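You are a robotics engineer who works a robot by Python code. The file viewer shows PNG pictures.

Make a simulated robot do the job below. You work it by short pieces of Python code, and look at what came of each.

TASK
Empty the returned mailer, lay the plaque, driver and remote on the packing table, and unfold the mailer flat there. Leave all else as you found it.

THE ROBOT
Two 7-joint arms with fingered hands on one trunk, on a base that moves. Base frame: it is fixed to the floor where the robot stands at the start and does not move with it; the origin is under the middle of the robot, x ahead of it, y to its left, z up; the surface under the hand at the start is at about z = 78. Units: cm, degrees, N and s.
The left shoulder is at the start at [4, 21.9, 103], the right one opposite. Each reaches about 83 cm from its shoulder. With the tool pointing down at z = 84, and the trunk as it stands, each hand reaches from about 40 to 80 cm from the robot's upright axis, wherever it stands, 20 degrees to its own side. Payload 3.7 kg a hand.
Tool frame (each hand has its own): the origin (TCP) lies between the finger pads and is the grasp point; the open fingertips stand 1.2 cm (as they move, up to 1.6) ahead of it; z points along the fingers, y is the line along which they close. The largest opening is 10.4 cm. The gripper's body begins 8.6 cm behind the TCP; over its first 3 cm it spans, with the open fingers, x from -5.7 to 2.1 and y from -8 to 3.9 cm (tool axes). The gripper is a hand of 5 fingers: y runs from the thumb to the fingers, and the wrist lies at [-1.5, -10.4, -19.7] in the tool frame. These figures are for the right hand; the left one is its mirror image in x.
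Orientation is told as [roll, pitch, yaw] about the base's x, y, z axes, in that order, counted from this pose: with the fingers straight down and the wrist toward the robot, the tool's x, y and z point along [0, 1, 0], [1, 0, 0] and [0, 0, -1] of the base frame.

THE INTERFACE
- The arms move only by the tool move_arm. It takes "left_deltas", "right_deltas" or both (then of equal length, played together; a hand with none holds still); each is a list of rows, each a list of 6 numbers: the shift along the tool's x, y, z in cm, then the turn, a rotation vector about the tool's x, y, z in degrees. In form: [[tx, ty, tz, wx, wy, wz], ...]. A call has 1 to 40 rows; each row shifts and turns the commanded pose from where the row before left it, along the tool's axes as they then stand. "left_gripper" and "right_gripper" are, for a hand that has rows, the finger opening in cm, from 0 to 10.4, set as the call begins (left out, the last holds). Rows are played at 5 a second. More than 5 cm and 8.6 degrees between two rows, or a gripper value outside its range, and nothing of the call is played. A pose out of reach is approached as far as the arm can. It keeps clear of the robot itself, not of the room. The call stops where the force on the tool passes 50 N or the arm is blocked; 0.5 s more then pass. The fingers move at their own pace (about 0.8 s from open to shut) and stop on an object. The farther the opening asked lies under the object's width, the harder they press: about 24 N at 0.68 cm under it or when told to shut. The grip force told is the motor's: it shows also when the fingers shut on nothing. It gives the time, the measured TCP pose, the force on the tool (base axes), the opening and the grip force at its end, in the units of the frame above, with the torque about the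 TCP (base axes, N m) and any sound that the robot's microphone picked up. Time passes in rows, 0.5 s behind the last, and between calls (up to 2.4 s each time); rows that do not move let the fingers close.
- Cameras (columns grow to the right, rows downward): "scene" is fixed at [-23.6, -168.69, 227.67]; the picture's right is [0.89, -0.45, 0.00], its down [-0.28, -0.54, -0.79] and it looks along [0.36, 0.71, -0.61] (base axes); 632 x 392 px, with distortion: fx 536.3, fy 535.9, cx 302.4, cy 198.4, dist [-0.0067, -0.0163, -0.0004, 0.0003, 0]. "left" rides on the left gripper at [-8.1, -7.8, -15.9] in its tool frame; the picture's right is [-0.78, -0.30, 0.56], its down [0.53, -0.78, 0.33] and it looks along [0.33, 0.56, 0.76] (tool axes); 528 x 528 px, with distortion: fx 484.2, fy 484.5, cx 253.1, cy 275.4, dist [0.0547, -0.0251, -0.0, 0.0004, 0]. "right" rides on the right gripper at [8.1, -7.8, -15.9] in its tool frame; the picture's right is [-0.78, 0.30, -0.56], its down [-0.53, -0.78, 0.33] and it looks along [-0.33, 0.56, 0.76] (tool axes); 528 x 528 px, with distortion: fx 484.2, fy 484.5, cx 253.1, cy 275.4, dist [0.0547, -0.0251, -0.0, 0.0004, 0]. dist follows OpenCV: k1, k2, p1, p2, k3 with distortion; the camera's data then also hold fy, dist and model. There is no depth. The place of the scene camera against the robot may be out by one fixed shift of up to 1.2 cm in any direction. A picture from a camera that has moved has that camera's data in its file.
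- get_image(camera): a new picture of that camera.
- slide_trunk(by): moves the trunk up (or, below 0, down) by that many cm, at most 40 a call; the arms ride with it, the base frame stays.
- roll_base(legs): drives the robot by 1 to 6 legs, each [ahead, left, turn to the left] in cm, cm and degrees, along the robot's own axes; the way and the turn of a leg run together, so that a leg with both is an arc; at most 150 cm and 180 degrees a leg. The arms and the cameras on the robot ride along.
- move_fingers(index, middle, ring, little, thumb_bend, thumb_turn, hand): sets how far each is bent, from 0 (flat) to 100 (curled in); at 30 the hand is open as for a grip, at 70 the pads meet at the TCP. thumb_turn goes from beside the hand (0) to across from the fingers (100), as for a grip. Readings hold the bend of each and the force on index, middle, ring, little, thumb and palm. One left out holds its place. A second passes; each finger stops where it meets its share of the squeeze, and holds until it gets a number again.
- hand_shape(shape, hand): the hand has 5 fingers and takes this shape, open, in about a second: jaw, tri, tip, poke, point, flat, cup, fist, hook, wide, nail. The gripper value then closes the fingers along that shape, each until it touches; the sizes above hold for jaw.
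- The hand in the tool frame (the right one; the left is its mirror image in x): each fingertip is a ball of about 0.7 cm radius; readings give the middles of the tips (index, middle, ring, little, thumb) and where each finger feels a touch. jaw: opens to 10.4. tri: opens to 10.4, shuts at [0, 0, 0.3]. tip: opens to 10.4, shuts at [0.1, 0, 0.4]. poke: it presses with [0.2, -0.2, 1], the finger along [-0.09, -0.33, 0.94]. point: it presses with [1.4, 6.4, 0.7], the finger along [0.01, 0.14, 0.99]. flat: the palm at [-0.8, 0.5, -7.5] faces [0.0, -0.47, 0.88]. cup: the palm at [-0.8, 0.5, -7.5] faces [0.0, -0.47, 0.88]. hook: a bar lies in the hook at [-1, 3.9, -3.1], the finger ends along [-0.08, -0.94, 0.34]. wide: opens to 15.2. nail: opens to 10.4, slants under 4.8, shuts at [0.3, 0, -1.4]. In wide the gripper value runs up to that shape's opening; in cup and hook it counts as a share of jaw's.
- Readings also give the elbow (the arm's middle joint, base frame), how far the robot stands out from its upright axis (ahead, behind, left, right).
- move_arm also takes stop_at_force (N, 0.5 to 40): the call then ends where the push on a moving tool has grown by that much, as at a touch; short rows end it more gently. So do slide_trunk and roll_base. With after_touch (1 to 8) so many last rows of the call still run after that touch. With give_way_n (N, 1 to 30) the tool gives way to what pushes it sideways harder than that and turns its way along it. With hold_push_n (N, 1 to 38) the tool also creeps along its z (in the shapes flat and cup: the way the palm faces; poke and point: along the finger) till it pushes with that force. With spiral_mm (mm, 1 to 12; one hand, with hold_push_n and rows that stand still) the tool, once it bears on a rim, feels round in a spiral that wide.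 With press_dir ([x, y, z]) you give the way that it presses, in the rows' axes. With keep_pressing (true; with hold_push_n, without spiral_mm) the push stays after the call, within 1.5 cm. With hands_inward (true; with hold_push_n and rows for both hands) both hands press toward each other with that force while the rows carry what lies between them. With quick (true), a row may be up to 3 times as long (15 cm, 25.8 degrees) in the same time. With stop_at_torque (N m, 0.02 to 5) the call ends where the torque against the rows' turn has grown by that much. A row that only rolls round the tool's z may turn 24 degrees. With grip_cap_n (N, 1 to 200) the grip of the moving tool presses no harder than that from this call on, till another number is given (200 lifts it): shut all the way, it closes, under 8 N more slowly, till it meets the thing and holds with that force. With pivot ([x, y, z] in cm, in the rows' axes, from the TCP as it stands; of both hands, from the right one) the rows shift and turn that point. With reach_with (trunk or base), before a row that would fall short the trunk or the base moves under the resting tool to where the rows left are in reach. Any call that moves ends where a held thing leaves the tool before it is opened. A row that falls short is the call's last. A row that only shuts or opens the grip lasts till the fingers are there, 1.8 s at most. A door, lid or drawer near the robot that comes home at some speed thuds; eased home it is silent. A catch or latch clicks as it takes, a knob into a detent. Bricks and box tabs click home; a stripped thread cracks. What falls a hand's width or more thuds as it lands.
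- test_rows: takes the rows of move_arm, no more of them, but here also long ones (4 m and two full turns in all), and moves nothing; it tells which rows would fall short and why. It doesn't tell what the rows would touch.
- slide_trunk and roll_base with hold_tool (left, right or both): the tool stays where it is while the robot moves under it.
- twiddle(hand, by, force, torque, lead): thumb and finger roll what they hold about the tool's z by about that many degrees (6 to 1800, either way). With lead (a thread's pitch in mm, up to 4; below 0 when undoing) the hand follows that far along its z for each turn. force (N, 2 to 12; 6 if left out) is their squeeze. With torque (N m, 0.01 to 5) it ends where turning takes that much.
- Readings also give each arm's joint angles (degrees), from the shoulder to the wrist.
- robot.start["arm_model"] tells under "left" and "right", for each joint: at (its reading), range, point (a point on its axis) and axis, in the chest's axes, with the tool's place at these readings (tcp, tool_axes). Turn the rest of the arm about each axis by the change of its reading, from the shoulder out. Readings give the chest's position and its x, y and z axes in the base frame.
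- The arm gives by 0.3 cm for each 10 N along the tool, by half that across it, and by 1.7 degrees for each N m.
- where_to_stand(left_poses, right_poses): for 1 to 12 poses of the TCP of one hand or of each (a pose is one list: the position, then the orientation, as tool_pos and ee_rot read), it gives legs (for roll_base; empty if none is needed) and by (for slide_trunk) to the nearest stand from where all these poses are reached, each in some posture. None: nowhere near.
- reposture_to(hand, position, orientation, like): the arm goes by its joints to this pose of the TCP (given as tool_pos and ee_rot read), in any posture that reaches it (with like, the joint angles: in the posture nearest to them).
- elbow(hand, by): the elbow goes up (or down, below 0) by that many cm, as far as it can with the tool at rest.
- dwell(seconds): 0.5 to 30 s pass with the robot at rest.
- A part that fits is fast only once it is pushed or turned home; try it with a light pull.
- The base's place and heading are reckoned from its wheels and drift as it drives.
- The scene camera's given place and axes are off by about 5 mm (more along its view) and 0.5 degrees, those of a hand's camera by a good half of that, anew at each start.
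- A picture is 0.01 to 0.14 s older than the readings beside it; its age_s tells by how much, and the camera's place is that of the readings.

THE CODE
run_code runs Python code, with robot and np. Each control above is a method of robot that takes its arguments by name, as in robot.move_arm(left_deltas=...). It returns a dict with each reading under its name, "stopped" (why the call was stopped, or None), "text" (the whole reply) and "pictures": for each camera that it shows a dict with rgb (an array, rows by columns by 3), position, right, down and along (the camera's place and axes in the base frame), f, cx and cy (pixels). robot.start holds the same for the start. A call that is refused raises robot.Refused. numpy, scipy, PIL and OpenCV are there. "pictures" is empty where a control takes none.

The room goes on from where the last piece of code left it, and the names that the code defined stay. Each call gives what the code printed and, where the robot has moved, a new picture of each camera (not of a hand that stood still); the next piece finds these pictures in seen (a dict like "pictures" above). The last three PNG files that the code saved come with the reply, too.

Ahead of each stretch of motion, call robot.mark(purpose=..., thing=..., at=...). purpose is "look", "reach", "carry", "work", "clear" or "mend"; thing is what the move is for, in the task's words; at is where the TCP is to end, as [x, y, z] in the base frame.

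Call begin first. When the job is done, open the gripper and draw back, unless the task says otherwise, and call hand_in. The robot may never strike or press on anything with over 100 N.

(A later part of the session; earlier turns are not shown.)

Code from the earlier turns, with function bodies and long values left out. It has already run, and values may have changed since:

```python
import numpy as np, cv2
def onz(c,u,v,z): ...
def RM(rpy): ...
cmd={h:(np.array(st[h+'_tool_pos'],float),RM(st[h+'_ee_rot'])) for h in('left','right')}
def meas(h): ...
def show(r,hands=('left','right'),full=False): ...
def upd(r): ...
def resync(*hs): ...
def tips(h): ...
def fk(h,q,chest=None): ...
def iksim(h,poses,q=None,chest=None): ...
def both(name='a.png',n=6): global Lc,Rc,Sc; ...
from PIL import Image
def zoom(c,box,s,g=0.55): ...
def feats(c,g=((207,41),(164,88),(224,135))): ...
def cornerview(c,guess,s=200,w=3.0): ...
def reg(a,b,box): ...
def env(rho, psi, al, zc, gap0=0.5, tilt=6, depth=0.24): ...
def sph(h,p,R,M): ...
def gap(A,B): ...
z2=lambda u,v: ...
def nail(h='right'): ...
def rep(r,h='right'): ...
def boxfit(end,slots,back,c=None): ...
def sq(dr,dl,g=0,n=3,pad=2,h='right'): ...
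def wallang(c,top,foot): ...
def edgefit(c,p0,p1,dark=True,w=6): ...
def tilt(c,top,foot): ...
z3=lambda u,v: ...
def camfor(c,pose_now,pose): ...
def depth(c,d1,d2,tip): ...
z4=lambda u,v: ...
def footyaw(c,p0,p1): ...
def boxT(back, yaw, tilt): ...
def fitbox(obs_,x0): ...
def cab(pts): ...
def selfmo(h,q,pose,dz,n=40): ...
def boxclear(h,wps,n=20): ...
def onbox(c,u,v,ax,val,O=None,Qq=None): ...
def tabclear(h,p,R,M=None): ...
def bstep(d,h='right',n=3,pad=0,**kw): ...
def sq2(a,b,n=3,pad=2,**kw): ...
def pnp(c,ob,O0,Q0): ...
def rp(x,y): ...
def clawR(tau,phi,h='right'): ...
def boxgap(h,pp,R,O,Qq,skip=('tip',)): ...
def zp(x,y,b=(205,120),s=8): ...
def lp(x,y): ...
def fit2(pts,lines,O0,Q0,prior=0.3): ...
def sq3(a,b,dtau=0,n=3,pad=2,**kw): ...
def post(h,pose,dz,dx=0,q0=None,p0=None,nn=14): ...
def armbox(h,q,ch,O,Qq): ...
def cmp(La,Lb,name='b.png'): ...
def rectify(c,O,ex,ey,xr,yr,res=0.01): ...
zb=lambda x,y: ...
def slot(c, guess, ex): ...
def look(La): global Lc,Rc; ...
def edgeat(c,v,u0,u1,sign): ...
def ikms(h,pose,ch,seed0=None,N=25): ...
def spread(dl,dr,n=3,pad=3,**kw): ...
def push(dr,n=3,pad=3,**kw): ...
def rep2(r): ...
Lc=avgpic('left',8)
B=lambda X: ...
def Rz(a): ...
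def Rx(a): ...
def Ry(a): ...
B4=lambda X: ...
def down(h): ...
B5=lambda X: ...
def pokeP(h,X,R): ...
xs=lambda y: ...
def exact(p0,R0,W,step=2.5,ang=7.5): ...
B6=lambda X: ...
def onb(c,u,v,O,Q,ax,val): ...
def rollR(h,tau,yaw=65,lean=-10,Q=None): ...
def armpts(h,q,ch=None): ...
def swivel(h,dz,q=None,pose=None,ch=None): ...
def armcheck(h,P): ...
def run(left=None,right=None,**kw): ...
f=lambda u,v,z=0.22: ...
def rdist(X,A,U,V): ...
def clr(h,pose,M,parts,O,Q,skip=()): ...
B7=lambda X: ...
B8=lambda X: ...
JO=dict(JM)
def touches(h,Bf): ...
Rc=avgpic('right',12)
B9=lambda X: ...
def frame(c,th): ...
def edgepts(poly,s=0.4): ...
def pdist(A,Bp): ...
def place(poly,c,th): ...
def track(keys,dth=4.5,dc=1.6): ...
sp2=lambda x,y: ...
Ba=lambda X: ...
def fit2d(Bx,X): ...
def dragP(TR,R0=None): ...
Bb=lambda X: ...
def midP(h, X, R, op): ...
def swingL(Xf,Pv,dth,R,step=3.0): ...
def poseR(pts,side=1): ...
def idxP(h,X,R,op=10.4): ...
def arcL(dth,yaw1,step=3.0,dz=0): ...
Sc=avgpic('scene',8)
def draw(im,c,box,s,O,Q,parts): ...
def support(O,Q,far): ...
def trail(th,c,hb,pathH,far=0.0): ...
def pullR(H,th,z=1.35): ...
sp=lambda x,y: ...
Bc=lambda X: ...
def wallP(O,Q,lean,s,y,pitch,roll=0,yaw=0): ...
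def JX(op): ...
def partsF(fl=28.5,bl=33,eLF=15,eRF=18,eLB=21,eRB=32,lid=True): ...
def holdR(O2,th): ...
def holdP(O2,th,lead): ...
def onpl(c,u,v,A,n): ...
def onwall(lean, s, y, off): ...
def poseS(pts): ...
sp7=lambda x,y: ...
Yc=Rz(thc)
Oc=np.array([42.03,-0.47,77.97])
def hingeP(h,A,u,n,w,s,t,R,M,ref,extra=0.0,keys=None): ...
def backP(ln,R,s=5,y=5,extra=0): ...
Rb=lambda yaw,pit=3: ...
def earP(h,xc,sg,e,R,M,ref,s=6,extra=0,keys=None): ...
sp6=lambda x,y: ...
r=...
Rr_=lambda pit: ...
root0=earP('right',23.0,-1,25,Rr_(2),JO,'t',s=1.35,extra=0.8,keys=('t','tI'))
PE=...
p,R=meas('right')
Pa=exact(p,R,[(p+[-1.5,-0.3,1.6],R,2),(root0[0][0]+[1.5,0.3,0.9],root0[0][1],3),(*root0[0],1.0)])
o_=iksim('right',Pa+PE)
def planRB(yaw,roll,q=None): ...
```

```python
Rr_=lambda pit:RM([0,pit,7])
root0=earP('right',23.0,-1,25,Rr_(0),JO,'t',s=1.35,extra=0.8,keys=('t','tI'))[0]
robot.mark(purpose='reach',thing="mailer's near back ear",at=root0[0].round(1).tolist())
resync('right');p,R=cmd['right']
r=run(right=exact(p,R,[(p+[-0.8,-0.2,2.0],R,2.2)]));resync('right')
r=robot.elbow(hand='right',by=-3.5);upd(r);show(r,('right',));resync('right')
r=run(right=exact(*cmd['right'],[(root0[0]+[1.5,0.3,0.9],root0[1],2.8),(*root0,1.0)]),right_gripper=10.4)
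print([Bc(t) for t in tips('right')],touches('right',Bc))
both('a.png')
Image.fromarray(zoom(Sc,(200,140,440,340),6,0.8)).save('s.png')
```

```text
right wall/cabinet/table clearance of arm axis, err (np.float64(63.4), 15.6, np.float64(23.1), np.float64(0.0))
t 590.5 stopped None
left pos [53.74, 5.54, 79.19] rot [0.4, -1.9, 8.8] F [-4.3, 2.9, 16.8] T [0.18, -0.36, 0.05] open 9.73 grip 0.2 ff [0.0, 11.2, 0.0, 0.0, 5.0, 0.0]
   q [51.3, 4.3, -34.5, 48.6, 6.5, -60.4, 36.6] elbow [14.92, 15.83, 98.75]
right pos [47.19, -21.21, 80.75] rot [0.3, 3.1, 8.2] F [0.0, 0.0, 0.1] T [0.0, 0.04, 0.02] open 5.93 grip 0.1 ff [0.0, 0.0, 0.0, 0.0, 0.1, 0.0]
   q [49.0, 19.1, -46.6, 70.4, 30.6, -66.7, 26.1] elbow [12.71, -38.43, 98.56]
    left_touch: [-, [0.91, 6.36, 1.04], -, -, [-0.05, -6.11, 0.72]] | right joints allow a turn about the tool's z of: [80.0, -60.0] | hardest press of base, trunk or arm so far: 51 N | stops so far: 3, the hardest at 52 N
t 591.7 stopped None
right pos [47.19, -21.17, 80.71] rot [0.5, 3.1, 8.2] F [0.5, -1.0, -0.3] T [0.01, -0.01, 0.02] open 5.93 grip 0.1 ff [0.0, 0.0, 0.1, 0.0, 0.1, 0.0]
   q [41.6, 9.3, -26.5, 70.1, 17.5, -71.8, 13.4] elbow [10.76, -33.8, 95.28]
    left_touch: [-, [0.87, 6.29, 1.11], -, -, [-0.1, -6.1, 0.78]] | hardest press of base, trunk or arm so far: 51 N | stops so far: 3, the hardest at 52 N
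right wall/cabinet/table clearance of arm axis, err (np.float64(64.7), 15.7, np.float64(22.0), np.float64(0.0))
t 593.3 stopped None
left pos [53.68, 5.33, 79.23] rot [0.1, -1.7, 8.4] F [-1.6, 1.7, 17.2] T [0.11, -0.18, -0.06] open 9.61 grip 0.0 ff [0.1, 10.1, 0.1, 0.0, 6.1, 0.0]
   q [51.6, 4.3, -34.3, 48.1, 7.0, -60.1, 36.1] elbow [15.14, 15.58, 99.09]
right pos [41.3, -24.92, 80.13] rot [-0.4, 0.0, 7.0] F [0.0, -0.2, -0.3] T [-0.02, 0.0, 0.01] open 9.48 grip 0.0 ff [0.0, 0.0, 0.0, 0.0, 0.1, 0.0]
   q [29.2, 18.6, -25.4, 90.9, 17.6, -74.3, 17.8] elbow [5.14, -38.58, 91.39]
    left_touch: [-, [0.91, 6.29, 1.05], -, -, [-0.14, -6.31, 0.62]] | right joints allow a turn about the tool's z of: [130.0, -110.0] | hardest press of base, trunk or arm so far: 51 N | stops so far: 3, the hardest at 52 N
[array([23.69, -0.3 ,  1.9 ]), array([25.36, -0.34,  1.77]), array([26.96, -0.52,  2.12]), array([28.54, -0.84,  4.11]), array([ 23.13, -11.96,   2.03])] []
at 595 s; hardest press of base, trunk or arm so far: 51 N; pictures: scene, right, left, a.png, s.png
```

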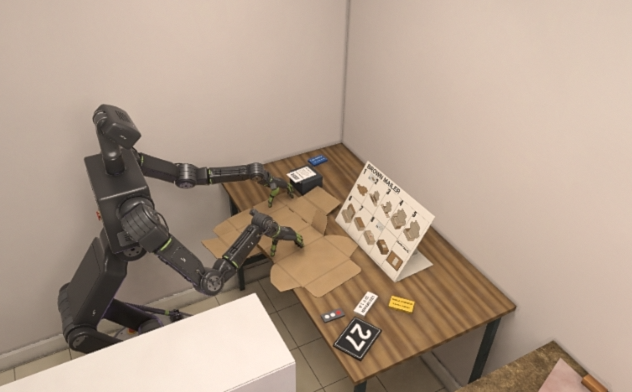

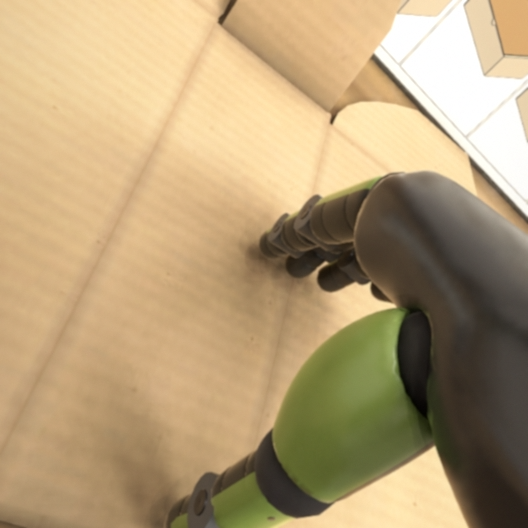

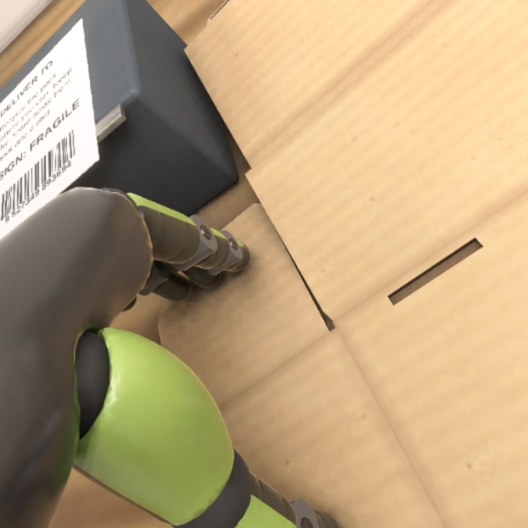

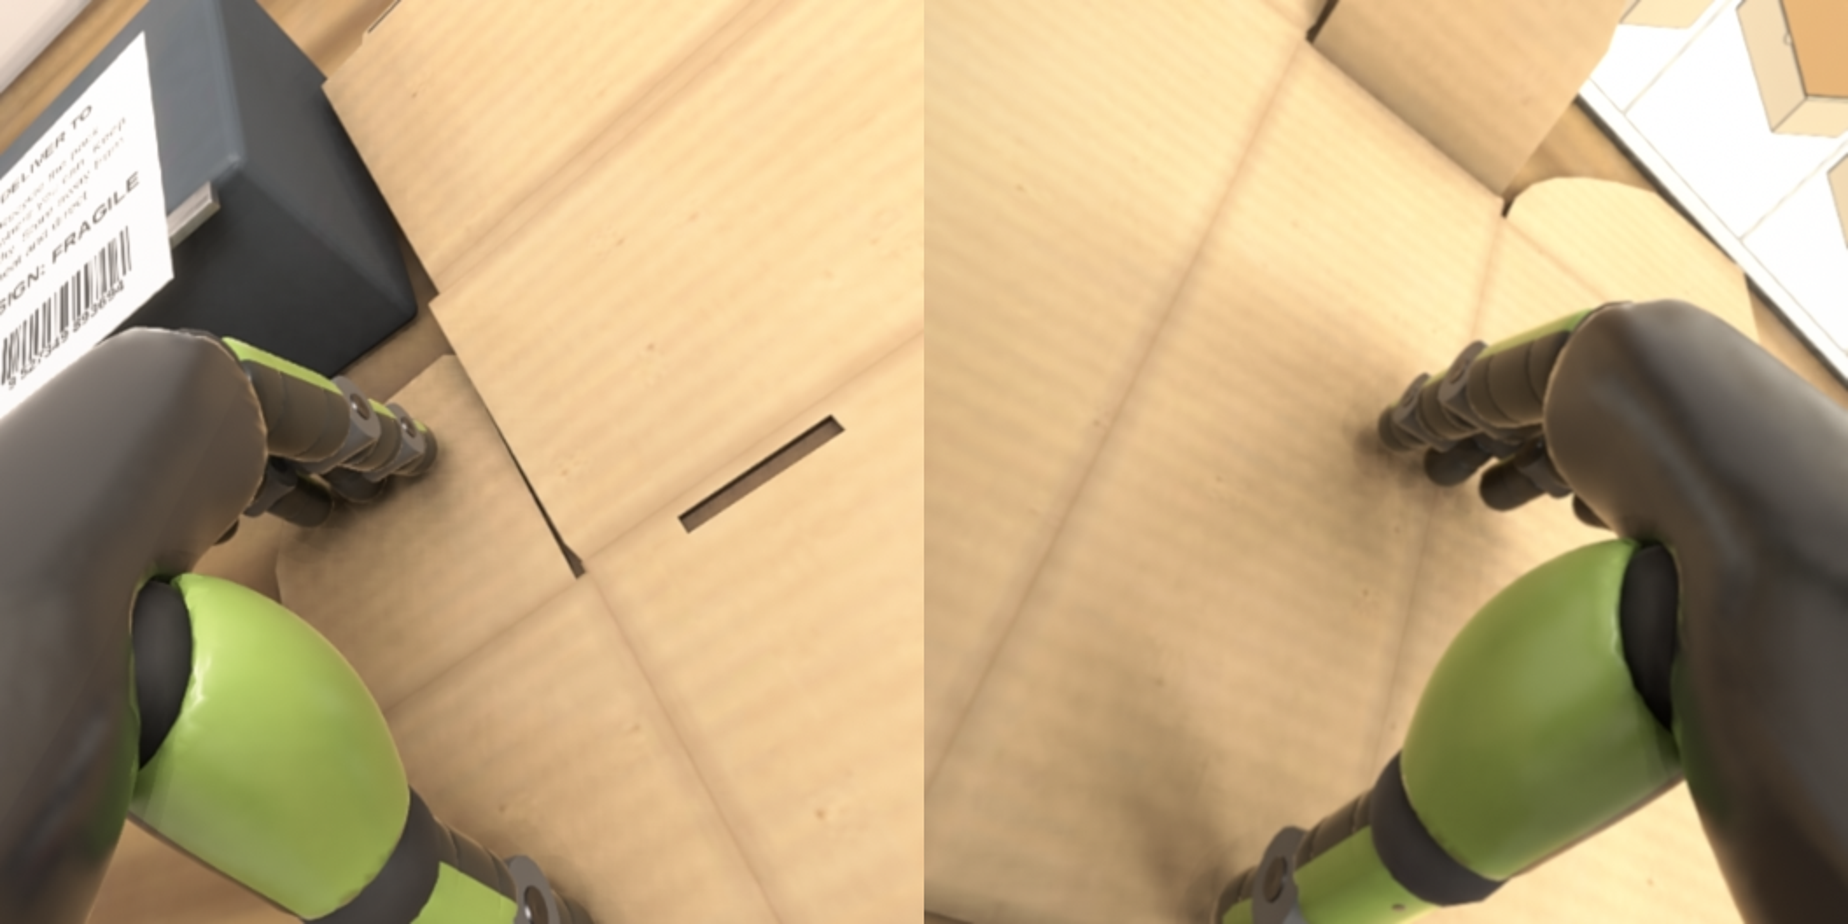

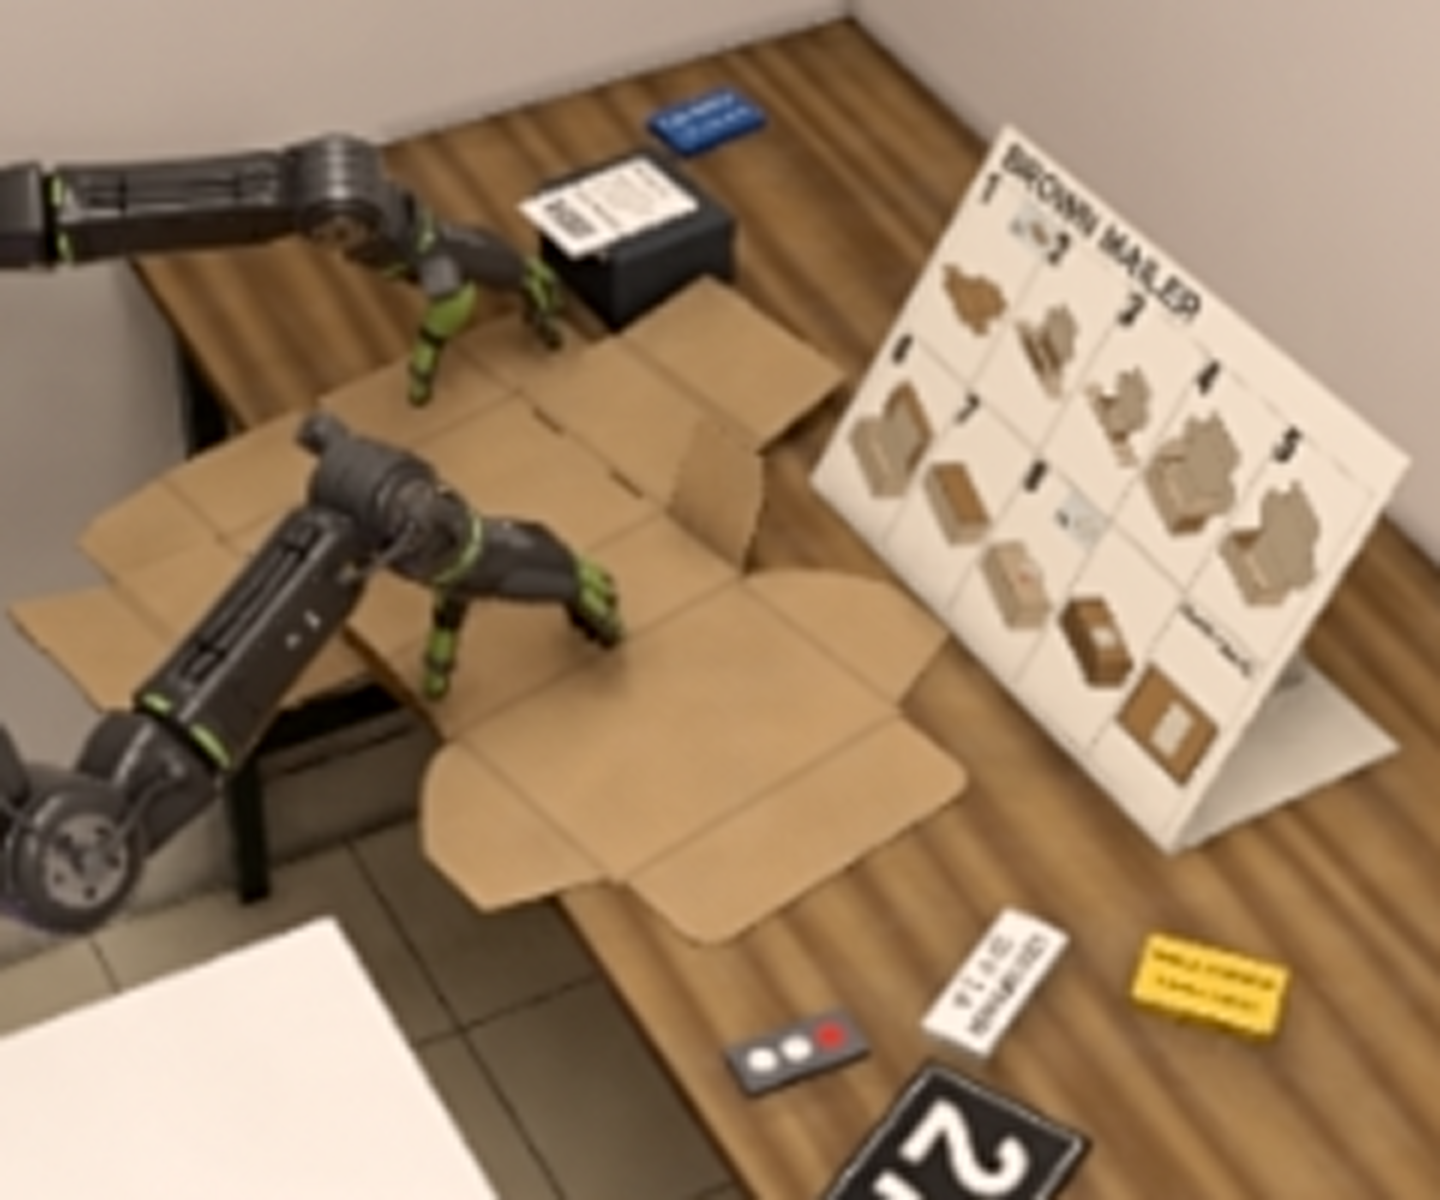

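```python
resync('left');p,R=cmd['left'];d=Yc@[1.15,-1.25,0]
robot.mark(purpose='work',thing='mailer: ease it clear of printer and card',at=(p+d).round(1).tolist())
r=run(left=[(p+d*f,R) for f in (0.2,0.4,0.6,0.8,1.0)],pad=1,hold_push_n=15,keep_pressing=True,press_dir=down('left'))
print(touches('left',Bc))
both('a.png')
```

```text
left wall/cabinet/table clearance of arm axis, err (np.float64(24.1), 62.5, np.float64(20.6), np.float64(0.0))
t 596.3 stopped None
left pos [53.05, 4.47, 79.39] rot [0.3, -1.4, 8.7] F [2.7, 5.3, 14.8] T [0.11, 0.0, -0.07] open 9.21 grip 0.1 ff [0.0, 7.3, 0.0, 0.0, 7.6, 0.0]
   q [50.3, 3.9, -34.7, 51.3, 5.6, -62.7, 37.7] elbow [14.72, 15.37, 98.43]
right pos [41.16, -24.8, 80.19] rot [-0.4, 0.1, 7.0] F [-0.3, 0.1, -0.2] T [-0.02, 0.01, 0.0] open 9.48 grip 0.1 ff [0.1, 0.0, 0.0, 0.0, 0.0, 0.0]
   q [29.1, 18.6, -25.4, 91.2, 17.6, -74.5, 17.8] elbow [4.93, -38.69, 91.55]
    left_touch: [-, [0.84, 5.91, 1.25], -, -, [-0.33, -6.11, 0.82]] | left joints allow a turn about the tool's z of: [60.0, -40.0] | hardest press of base, trunk or arm so far: 51 N | stops so far: 3, the hardest at 52 N
[(1, 7.3, [-2.83, 17.82, 0.32]), (4, 7.6, [-2.5, 5.74, 0.45])]
at 597 s; hardest press of base, trunk or arm so far: 51 N; pictures: scene, left, a.png
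```

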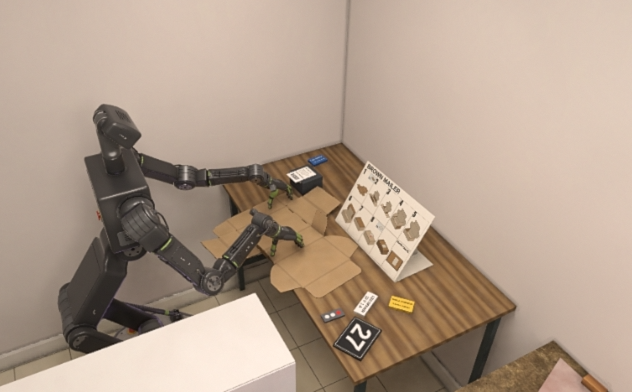

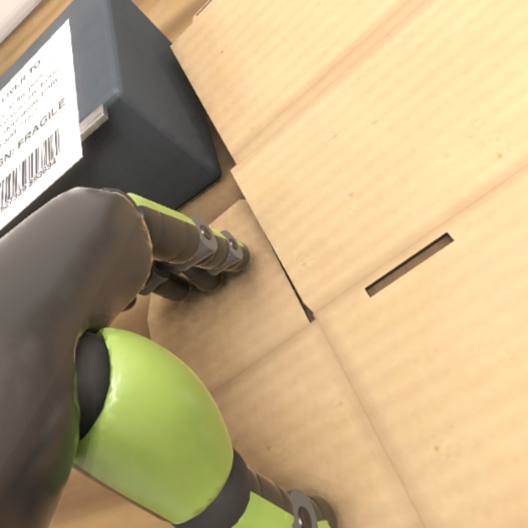

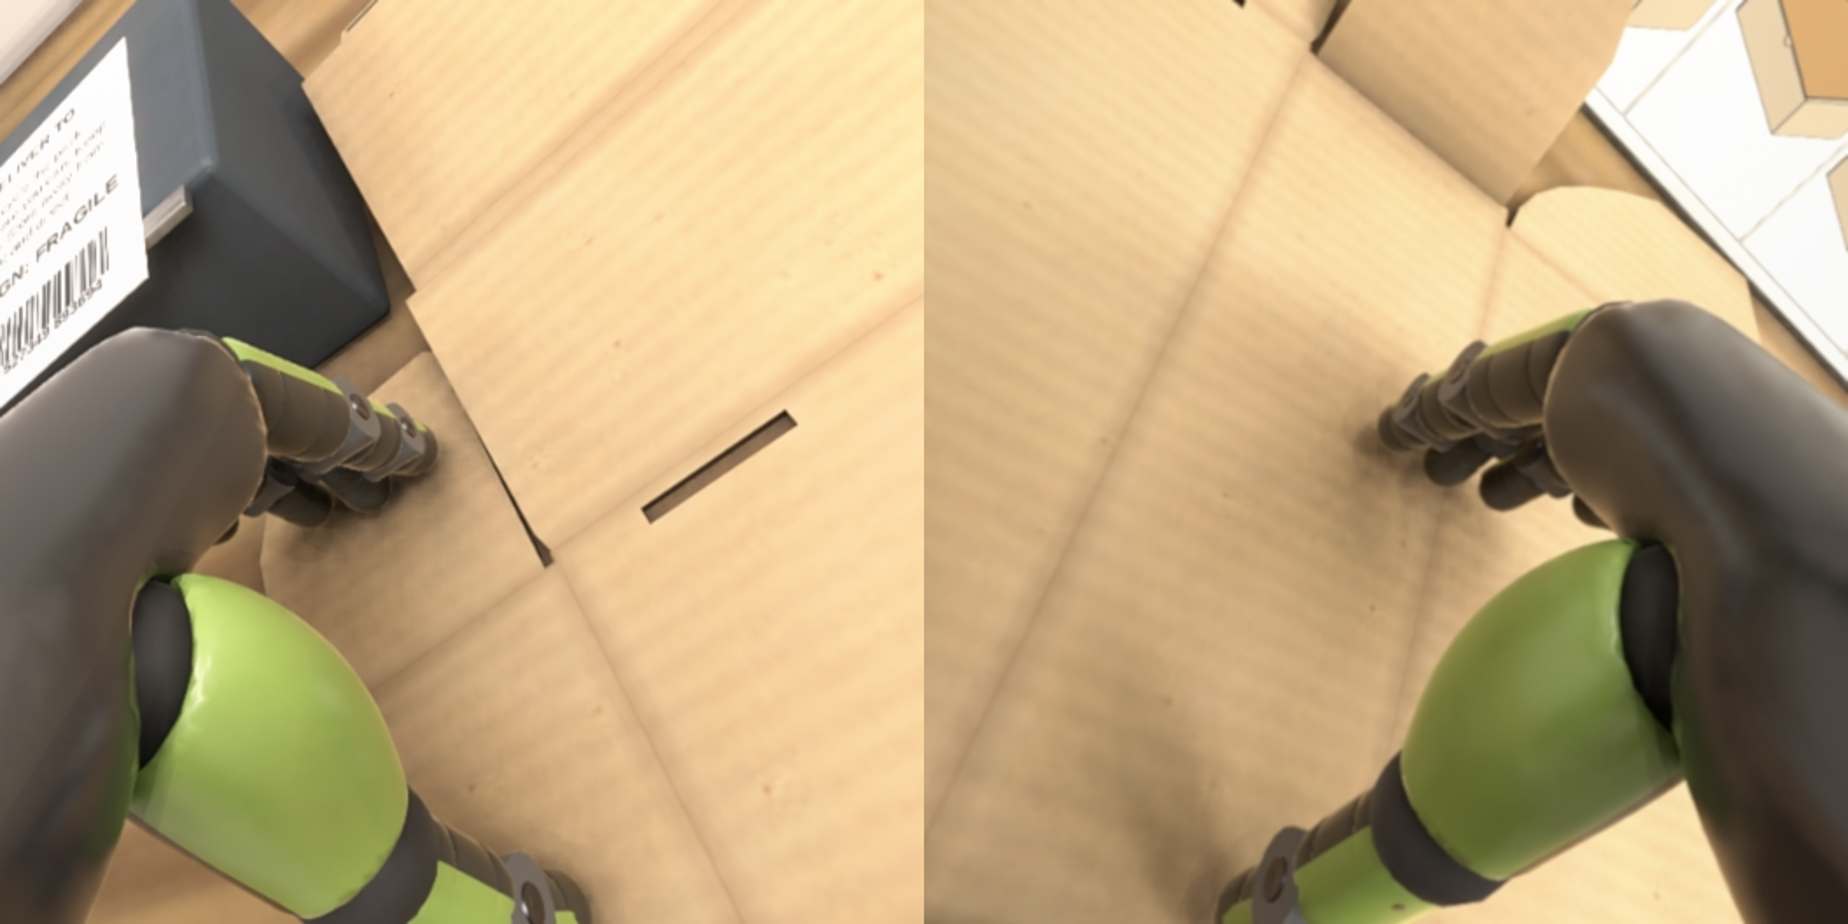

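```python
resync('left');p,R=cmd['left'];pl=(p+[0,0,1.25],R)
pr,Rr=cmd['right'];d0=Yc@[0.0,-1.1,-0.2];d1=Yc@[0.7,-1.6,0]
PRt=[(pr+d0*f,Rr) for f in (0.33,0.66,1.0)]+[(pr+d0+d1*f,Rr) for f in (0.25,0.5,0.75,1.0)]
robot.mark(purpose='work',thing='mailer: ease it clear of printer and card',at=PRt[-1][0].round(1).tolist())
r=run(left=[(p+[0,0,0.7],R),pl],right=PRt);resync('left')
print(touches('left',Bc),touches('right',Bc))
both('a.png')
```

```text
left wall/cabinet/table clearance of arm axis, err (np.float64(24.0), 63.2, np.float64(21.4), np.float64(0.0))
right wall/cabinet/table clearance of arm axis, err (np.float64(67.2), 13.5, np.float64(22.3), np.float64(0.0))
t 599.5 stopped None
left pos [52.62, 4.37, 79.59] rot [0.2, -0.7, 8.8] F [0.9, -0.9, 0.8] T [-0.02, -0.04, -0.01] open 10.28 grip 0.0 ff [0.0, 0.5, 0.1, 0.0, 0.0, 0.0]
   q [49.7, 4.2, -34.5, 53.3, 6.1, -64.5, 37.6] elbow [14.48, 15.41, 98.11]
right pos [38.74, -25.83, 79.92] rot [-0.4, 0.3, 6.9] F [1.1, 1.0, 1.4] T [0.02, 0.08, -0.03] open 9.43 grip 0.1 ff [0.1, 0.0, 0.1, 0.1, 1.4, 0.0]
   q [24.8, 21.3, -24.2, 97.4, 18.1, -75.8, 18.6] elbow [2.92, -40.24, 91.07]
    left_touch: [-, [1.68, 6.27, 1.15], -, -, -] | right_touch: [-, -, -, -, [0.48, -6.67, 0.67]] | left joints allow a turn about the tool's z of: [60.0, -40.0] | right joints allow a turn about the tool's z of: [150.0, -130.0] | hardest press of base, trunk or arm so far: 51 N | stops so far: 3, the hardest at 52 N
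[(1, 0.5, [-3.65, 17.78, 0.55])] [(4, 1.4, [22.87, -15.38, 1.31])]
at 601 s; hardest press of base, trunk or arm so far: 51 N; pictures: scene, right, left, a.png
```

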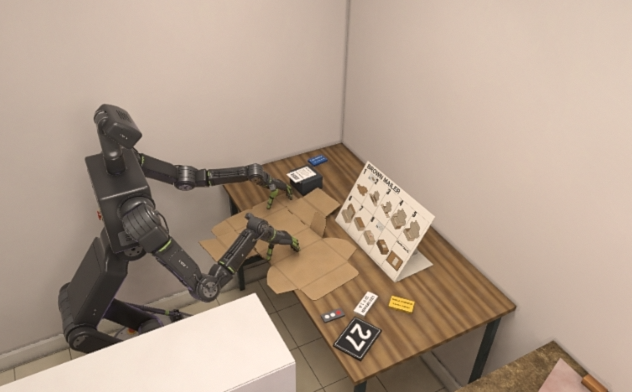

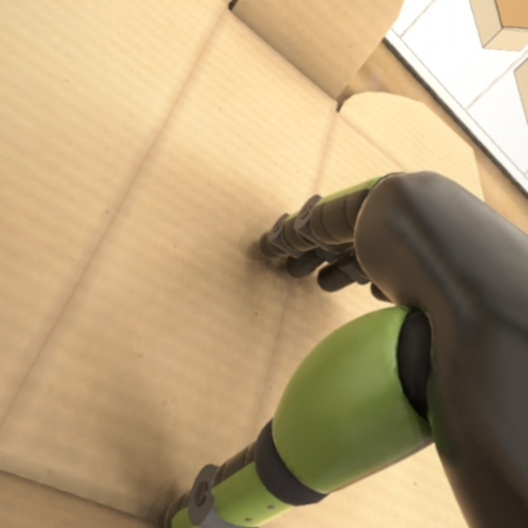

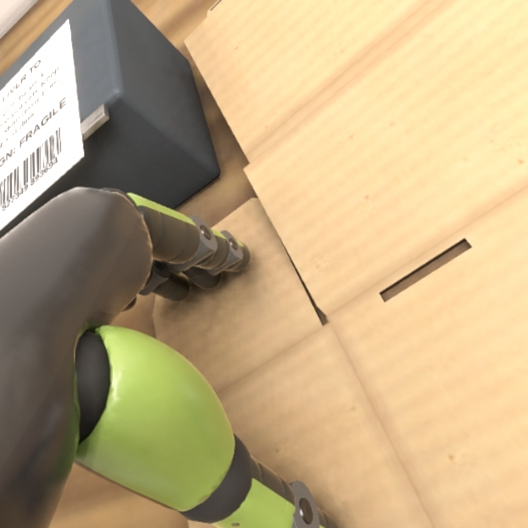

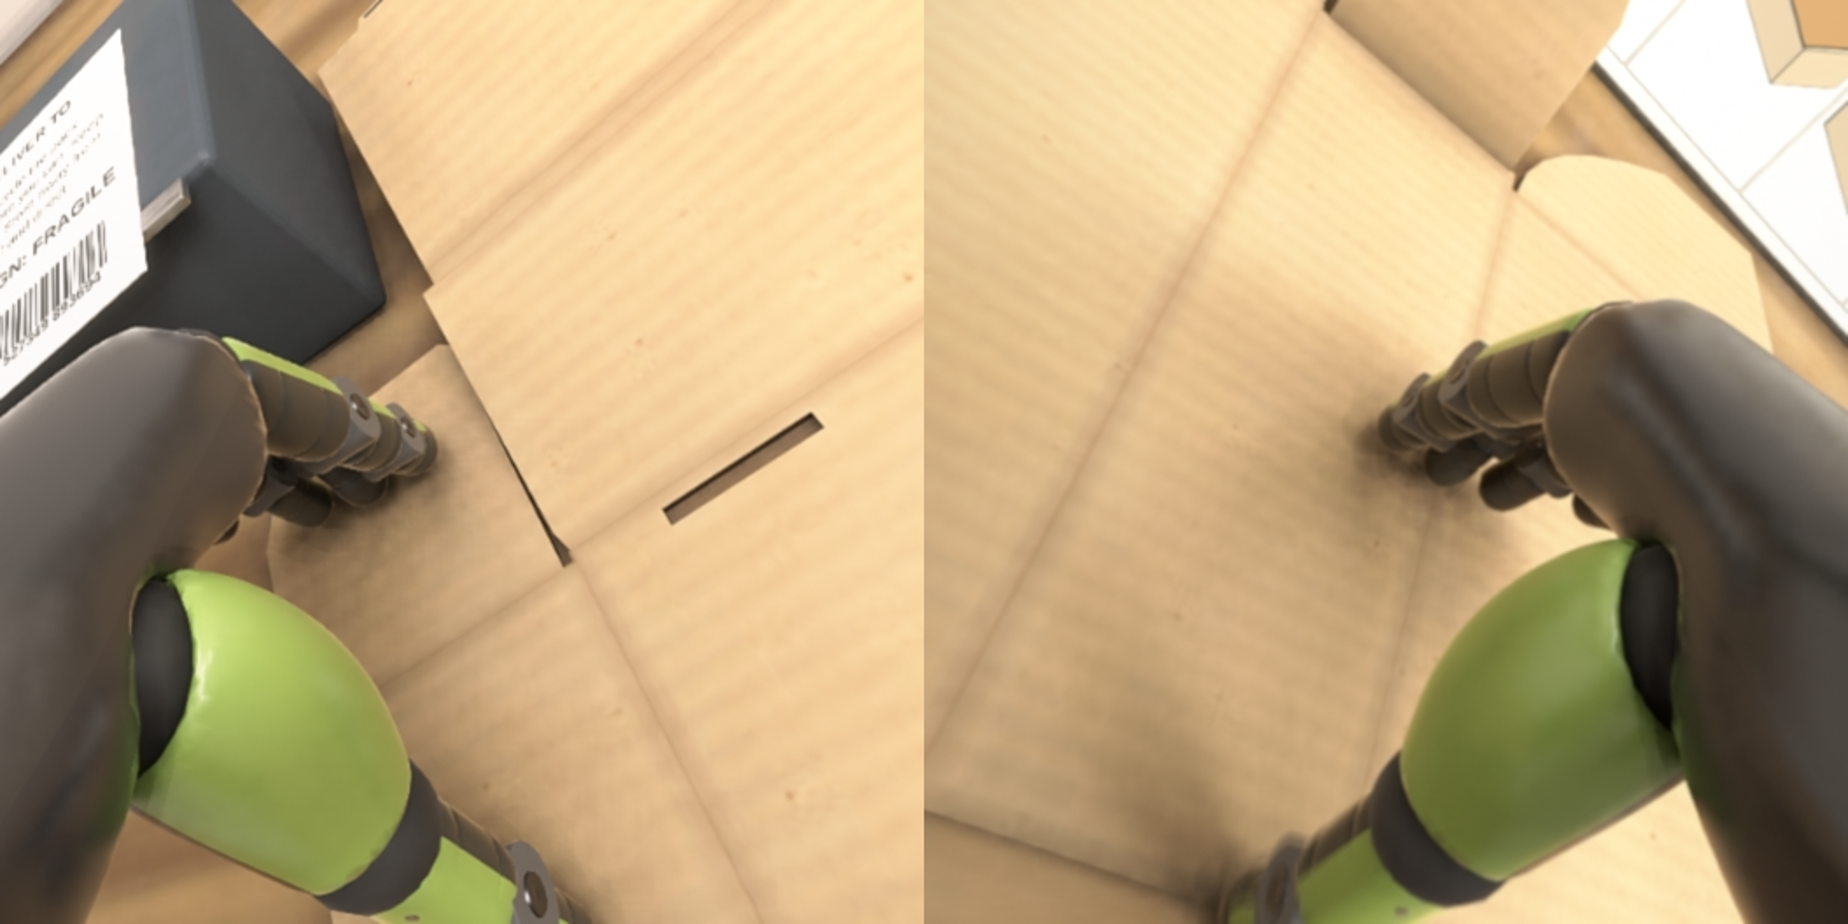

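```python
X=[onz(Lc,*lp(*p),78.19) for p in ((668,517),(817,420))]+[onz(Rc,*rp(*p),78.19) for p in ((1328,12),(1518,186))]
print([Bc(x) for x in X],[Bc(onz(Rc,*rp(*p),78.19)) for p in ((926,750),(926,812),(1190,895))])
a,b=[onz(Rc,*rp(*p),78.19) for p in ((1322,18),(926,750))];th2=np.degrees(np.arctan2(*(a-b)[1::-1]))-90;print(th2)
O_,Q_,th_,e=fit2d([(2.6,12.95),(6.1,12.95),(17.65,13.3),(26.55,12.3)],X);print(O_,th_,e)
print('ear hinge',[(Q_.T@(onz(Rc,*rp(*p),78.19)-O_)).round(2) for p in ((926,812),(1190,895))])
```

```text
[array([ 2.88, 11.48,  0.22]), array([ 6.46, 11.39,  0.22]), array([18.23, 12.06,  0.22]), array([27.19, 11.31,  0.22])] [array([ 17.07, -13.47,   0.22]), array([ 17.53, -14.4 ,   0.22]), array([ 22.77, -14.47,   0.22])]
-79.72681111307521
[40.63 -1.56 77.97] -76.03435315299518 0.20452149828816057
ear hinge [array([ 16.49, -13.16,   0.22]), array([ 21.72, -13.35,   0.22])]
at 601 s; hardest press of base, trunk or arm so far: 51 N; pictures: none, as the robot has not moved
```

```python
Oc=Oc+Yc@[0.33,-0.87,0];thc=-79.0;Yc=Rz(thc);print(Oc,[Bc(t) for t in tips('right')],[Bc(t) for t in tips('left')])
p,R=cmd['left']
robot.mark(purpose='work',thing='mailer: hold it down and press the far front ear',at=(p+[0,0,-0.4]).round(1).tolist())
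r=run(left=[(p+[0,0,-0.25],R),(p+[0,0,-0.5],R)],pad=2,hold_push_n=18,keep_pressing=True,press_dir=down('left'))
print(touches('left',Bc))
PE=[earP('right',21.7,-1,e,Rr_(pit),JO,'t',s=s,extra=ex,keys=('t','tI'))[0] for e,pit,s,ex in ((34,0,3.0,0.3),(40,-2,4.8,0.1),(52,-4,5.8,0),(65,-7,6,0),(78,-10,6,0),(92,-12,6,0),(104,-14,6,0),(113,-15,6,0))]
robot.mark(purpose='work',thing="mailer: unfold the near back ear",at=PE[-1][0].round(1).tolist())
r=run(right=PE,stop_at_force=5)
print(touches('right',Bc),[Bc(t) for t in tips('right')])
both('a.png')
Image.fromarray(zoom(Sc,(180,140,440,340),6,0.8)).save('s.png')
```

```text
[41.25 -0.98 77.97] [array([23.75, -1.42,  1.66]), array([25.42, -1.41,  1.53]), array([27.02, -1.56,  1.88]), array([28.61, -1.82,  3.87]), array([ 23.44, -13.03,   1.89])] [array([-2.32, 17.84,  1.4 ]), array([-3.96, 18.1 ,  1.26]), array([-5.58, 18.17,  1.77]), array([-7.12, 17.98,  3.62]), array([-3.34,  6.26,  1.32])]
left wall/cabinet/table clearance of arm axis, err (np.float64(24.0), 63.0, np.float64(20.6), np.float64(0.0))
t 602.0 stopped None
left pos [52.89, 4.18, 79.31] rot [0.1, -1.9, 8.8] F [-3.9, 0.5, 17.6] T [0.2, -0.35, 0.06] open 10.22 grip 0.0 ff [0.0, 12.4, 0.0, 0.0, 5.5, 0.0]
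   q [49.8, 3.7, -34.7, 51.4, 5.0, -62.1, 38.2] elbow [14.87, 15.28, 98.35]
right pos [38.66, -25.94, 79.96] rot [-0.3, 0.0, 7.1] F [0.3, 0.5, -0.1] T [0.03, -0.02, -0.04] open 9.61 grip 0.0 ff [0.0, 0.0, 0.0, 0.1, 0.3, 0.0]
   q [24.9, 21.2, -24.2, 96.9, 18.1, -75.4, 18.5] elbow [3.06, -40.11, 91.16]
    left_touch: [-, [0.89, 5.97, 1.12], -, -, [0.18, -6.0, 0.74]] | right_touch: [-, -, -, -, [0.29, -6.7, 0.67]] | left joints allow a turn about the tool's z of: [60.0, -40.0] | hardest press of base, trunk or arm so far: 51 N | stops so far: 3, the hardest at 52 N
[(1, 12.4, [-3.51, 18.44, 0.42]), (4, 5.5, [-3.26, 6.45, 0.4])]
right wall/cabinet/table clearance of arm axis, err (np.float64(66.4), 11.5, np.float64(24.0), np.float64(0.0))
t 608.0 stopped None
left pos [52.88, 4.17, 79.33] rot [0.1, -1.8, 8.4] F [-1.9, -0.2, 17.9] T [0.12, -0.15, -0.07] open 9.41 grip 0.1 ff [0.1, 10.4, 0.0, 0.0, 7.2, 0.0]
   q [50.0, 3.7, -34.6, 51.2, 5.5, -62.0, 37.6] elbow [14.87, 15.28, 98.35]
right pos [32.74, -25.09, 78.27] rot [0.0, -14.8, 7.0] F [-0.9, 0.6, 0.7] T [0.0, 0.03, 0.04] open 9.89 grip 0.1 ff [0.0, 0.1, 0.1, 0.1, 0.4, 0.0]
   q [3.9, 24.8, -22.6, 113.5, 4.2, -58.0, 26.1] elbow [-7.54, -41.75, 88.29]
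    left_touch: [-, [0.87, 6.26, 1.13], -, -, [-0.41, -6.54, 0.7]] | right_touch: [-, -, -, -, [-0.08, -6.31, 0.63]] | right joints allow a turn about the tool's z of: [60.0, -240.0] | hardest press of base, trunk or arm so far: 51 N | stops so far: 3, the hardest at 52 N
[(4, 0.4, [21.7, -18.89, -1.92])] [array([21.85, -7.3 ,  1.52]), array([23.53, -7.25,  1.42]), array([25.13, -7.48,  1.74]), array([26.7 , -8.25,  3.61]), array([ 21.67, -19.14,  -1.17])]
at 609 s; hardest press of base, trunk or arm so far: 51 N; pictures: scene, right, left, a.png, s.png
```

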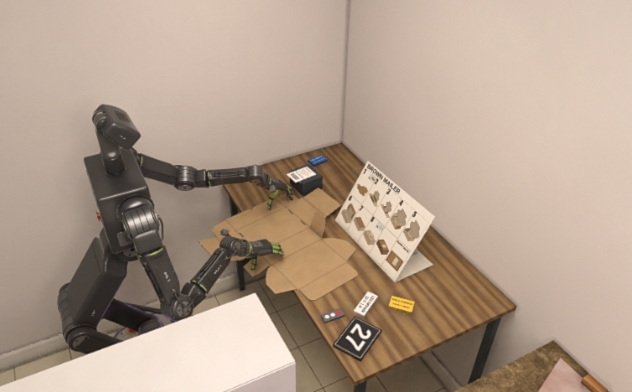

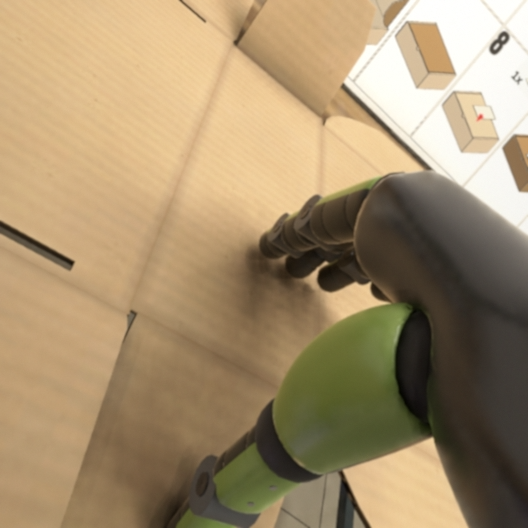

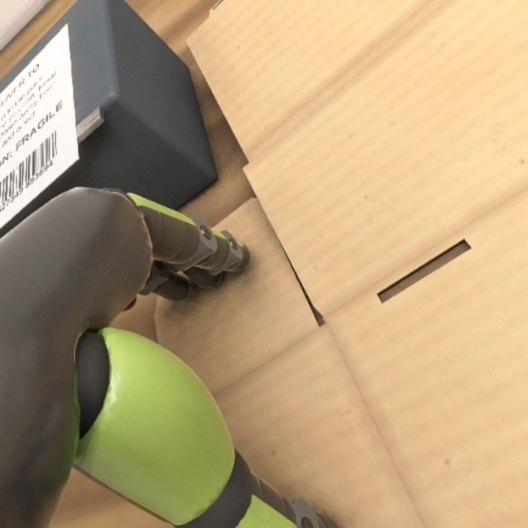

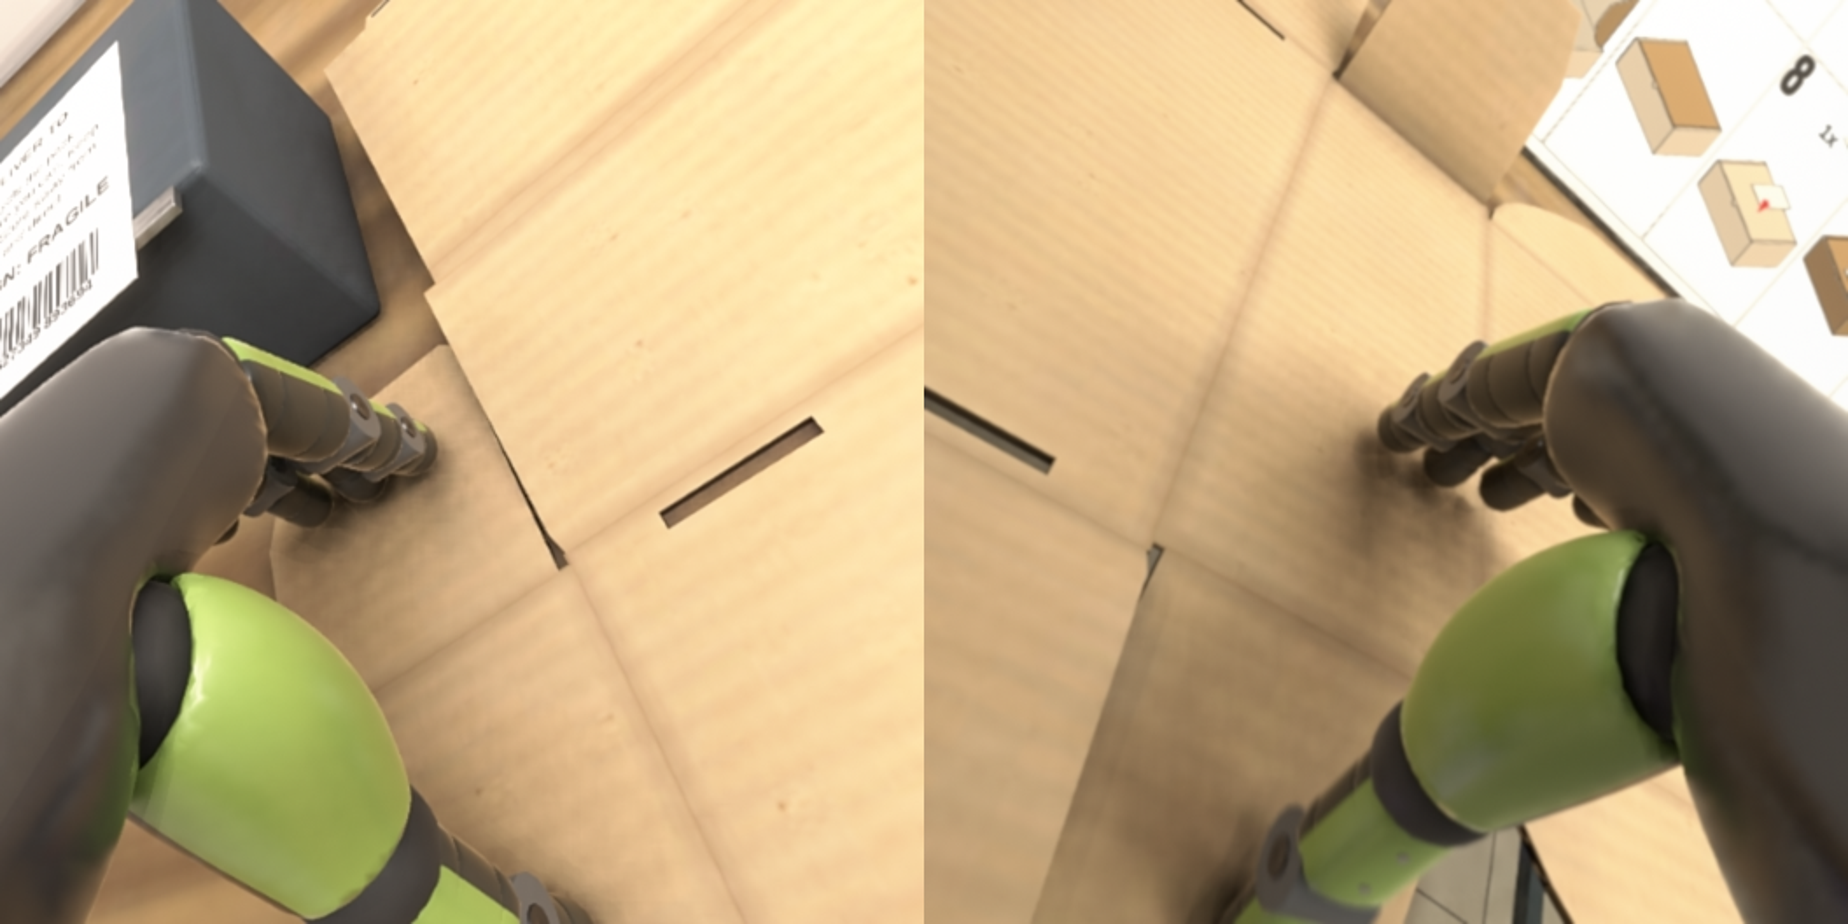

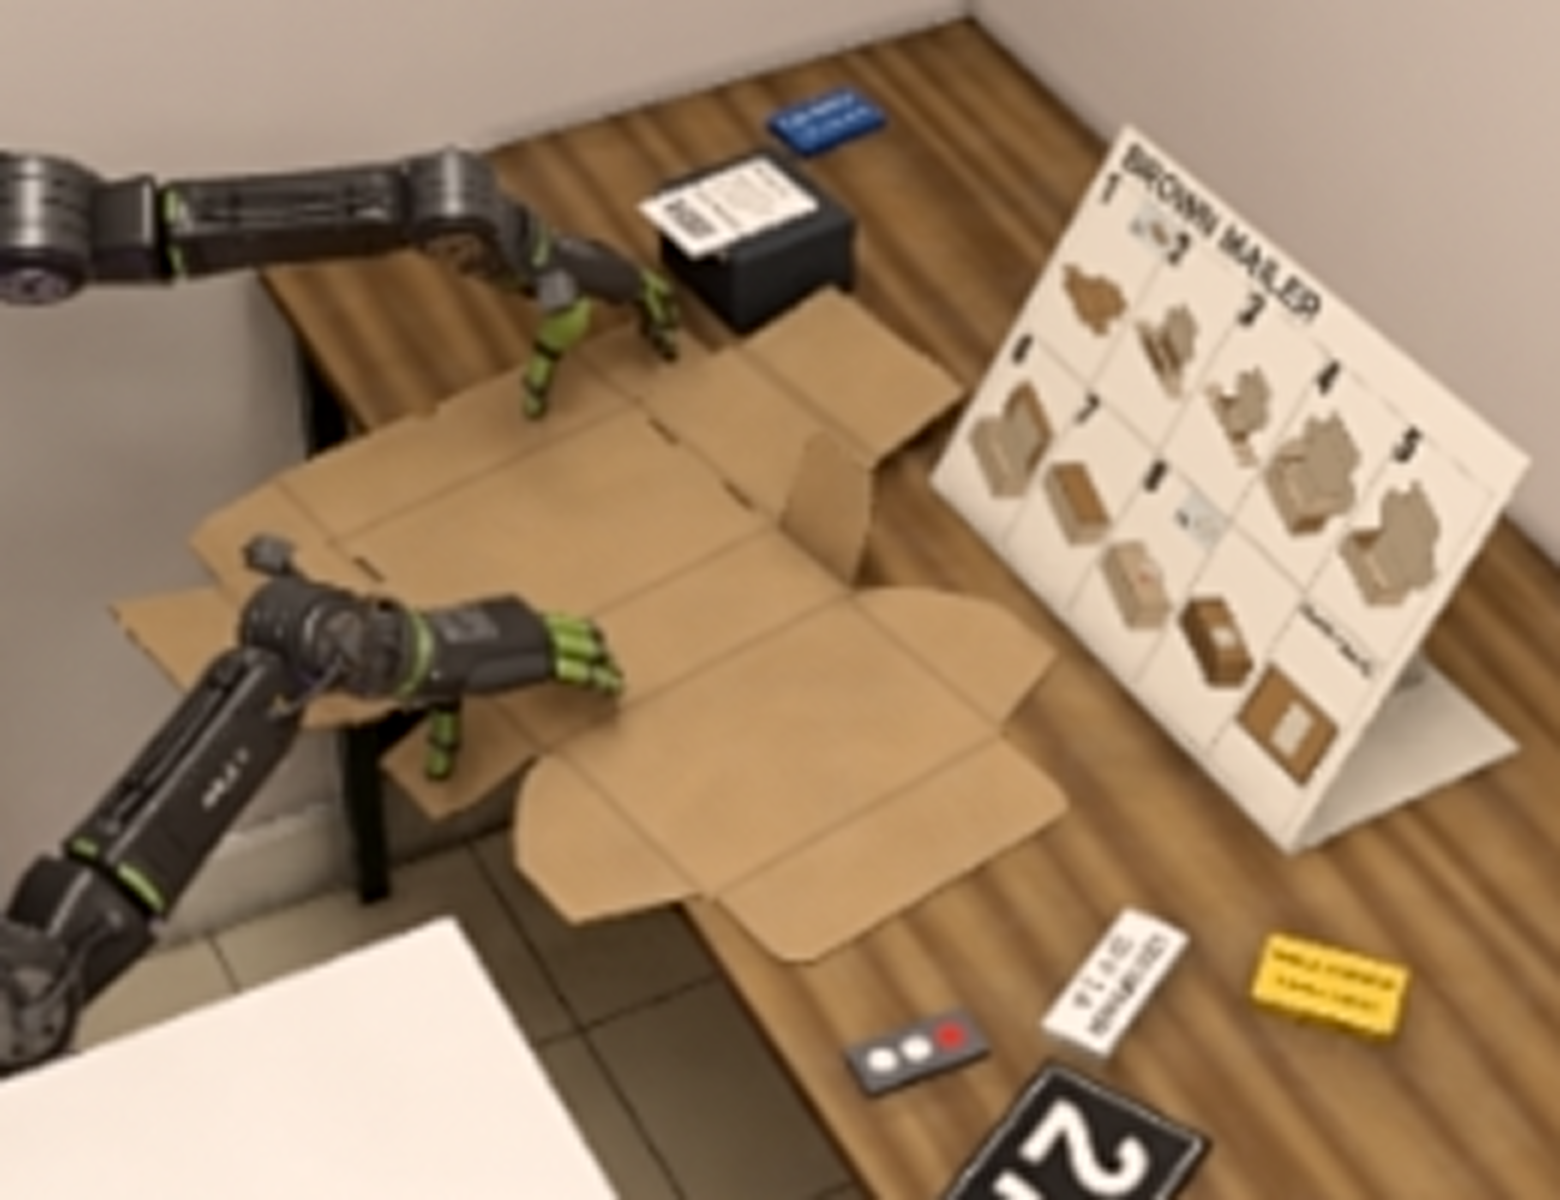

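```python
s6=lambda x,y:(180+(x+0.5)/6-0.5,140+(y+0.5)/6-0.5)
print('ref slots',[onb(Sc,*s6(*p),Oc,Yc,2,0.22) for p in ((355,559),(383,580),(651,420),(678,444),(727,483),(752,510))])
for nm,p in (('near end front',(110,607)),('near c1 front',(224,591)),('near c1 back',(357,723)),('RF ear end',(189,540)),('far end front',(825,286)),('far end back',(964,388)),('far c1 back',(876,467)),('wing far',(1057,654)),('wing near',(577,921))):
    print(nm,[onb(Sc,*s6(*p),Oc,Yc,2,z).tolist() for z in (0.2,1.5,3,4.5,6)])
```

```text
ref slots [array([  1.5 , -12.24,   0.22]), array([  4.58, -11.9 ,   0.22]), array([ 1.79, 13.49,  0.22]), array([ 5.26, 13.37,  0.22]), array([10.99, 13.48,  0.22]), array([14.47, 13.05,  0.22])]
near end front [[-4.67, -28.3, 0.2], [-3.3, -28.88, 1.5], [-1.73, -29.56, 3.0], [-0.15, -30.23, 4.5], [1.42, -30.91, 6.0]]
near c1 front [[-1.26, -21.23, 0.2], [0.08, -21.88, 1.5], [1.62, -22.62, 3.0], [3.16, -23.37, 4.5], [4.7, -24.12, 6.0]]
near c1 back [[15.48, -21.01, 0.2], [16.67, -21.66, 1.5], [18.04, -22.41, 3.0], [19.42, -23.16, 4.5], [20.79, -23.91, 6.0]]
RF ear end [[-7.46, -20.4, 0.2], [-6.07, -21.06, 1.5], [-4.47, -21.81, 3.0], [-2.87, -22.57, 4.5], [-1.26, -23.32, 6.0]]
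far end front [[-3.28, 34.24, 0.2], [-1.93, 33.11, 1.5], [-0.37, 31.81, 3.0], [1.19, 30.51, 4.5], [2.75, 29.2, 6.0]]
far end back [[13.13, 34.32, 0.2], [14.34, 33.19, 1.5], [15.73, 31.89, 3.0], [17.13, 30.59, 4.5], [18.53, 29.28, 6.0]]
far c1 back [[16.2, 23.16, 0.2], [17.39, 22.12, 1.5], [18.75, 20.93, 3.0], [20.12, 19.74, 4.5], [21.48, 18.55, 6.0]]
wing far [[39.03, 20.08, 0.2], [40.01, 19.08, 1.5], [41.15, 17.92, 3.0], [42.28, 16.76, 4.5], [43.42, 15.59, 6.0]]
wing near [[38.66, -19.72, 0.2], [39.65, -20.38, 1.5], [40.79, -21.15, 3.0], [41.93, -21.91, 4.5], [43.07, -22.67, 6.0]]
at 609 s; hardest press of base, trunk or arm so far: 51 N; pictures: none, as the robot has not moved
```

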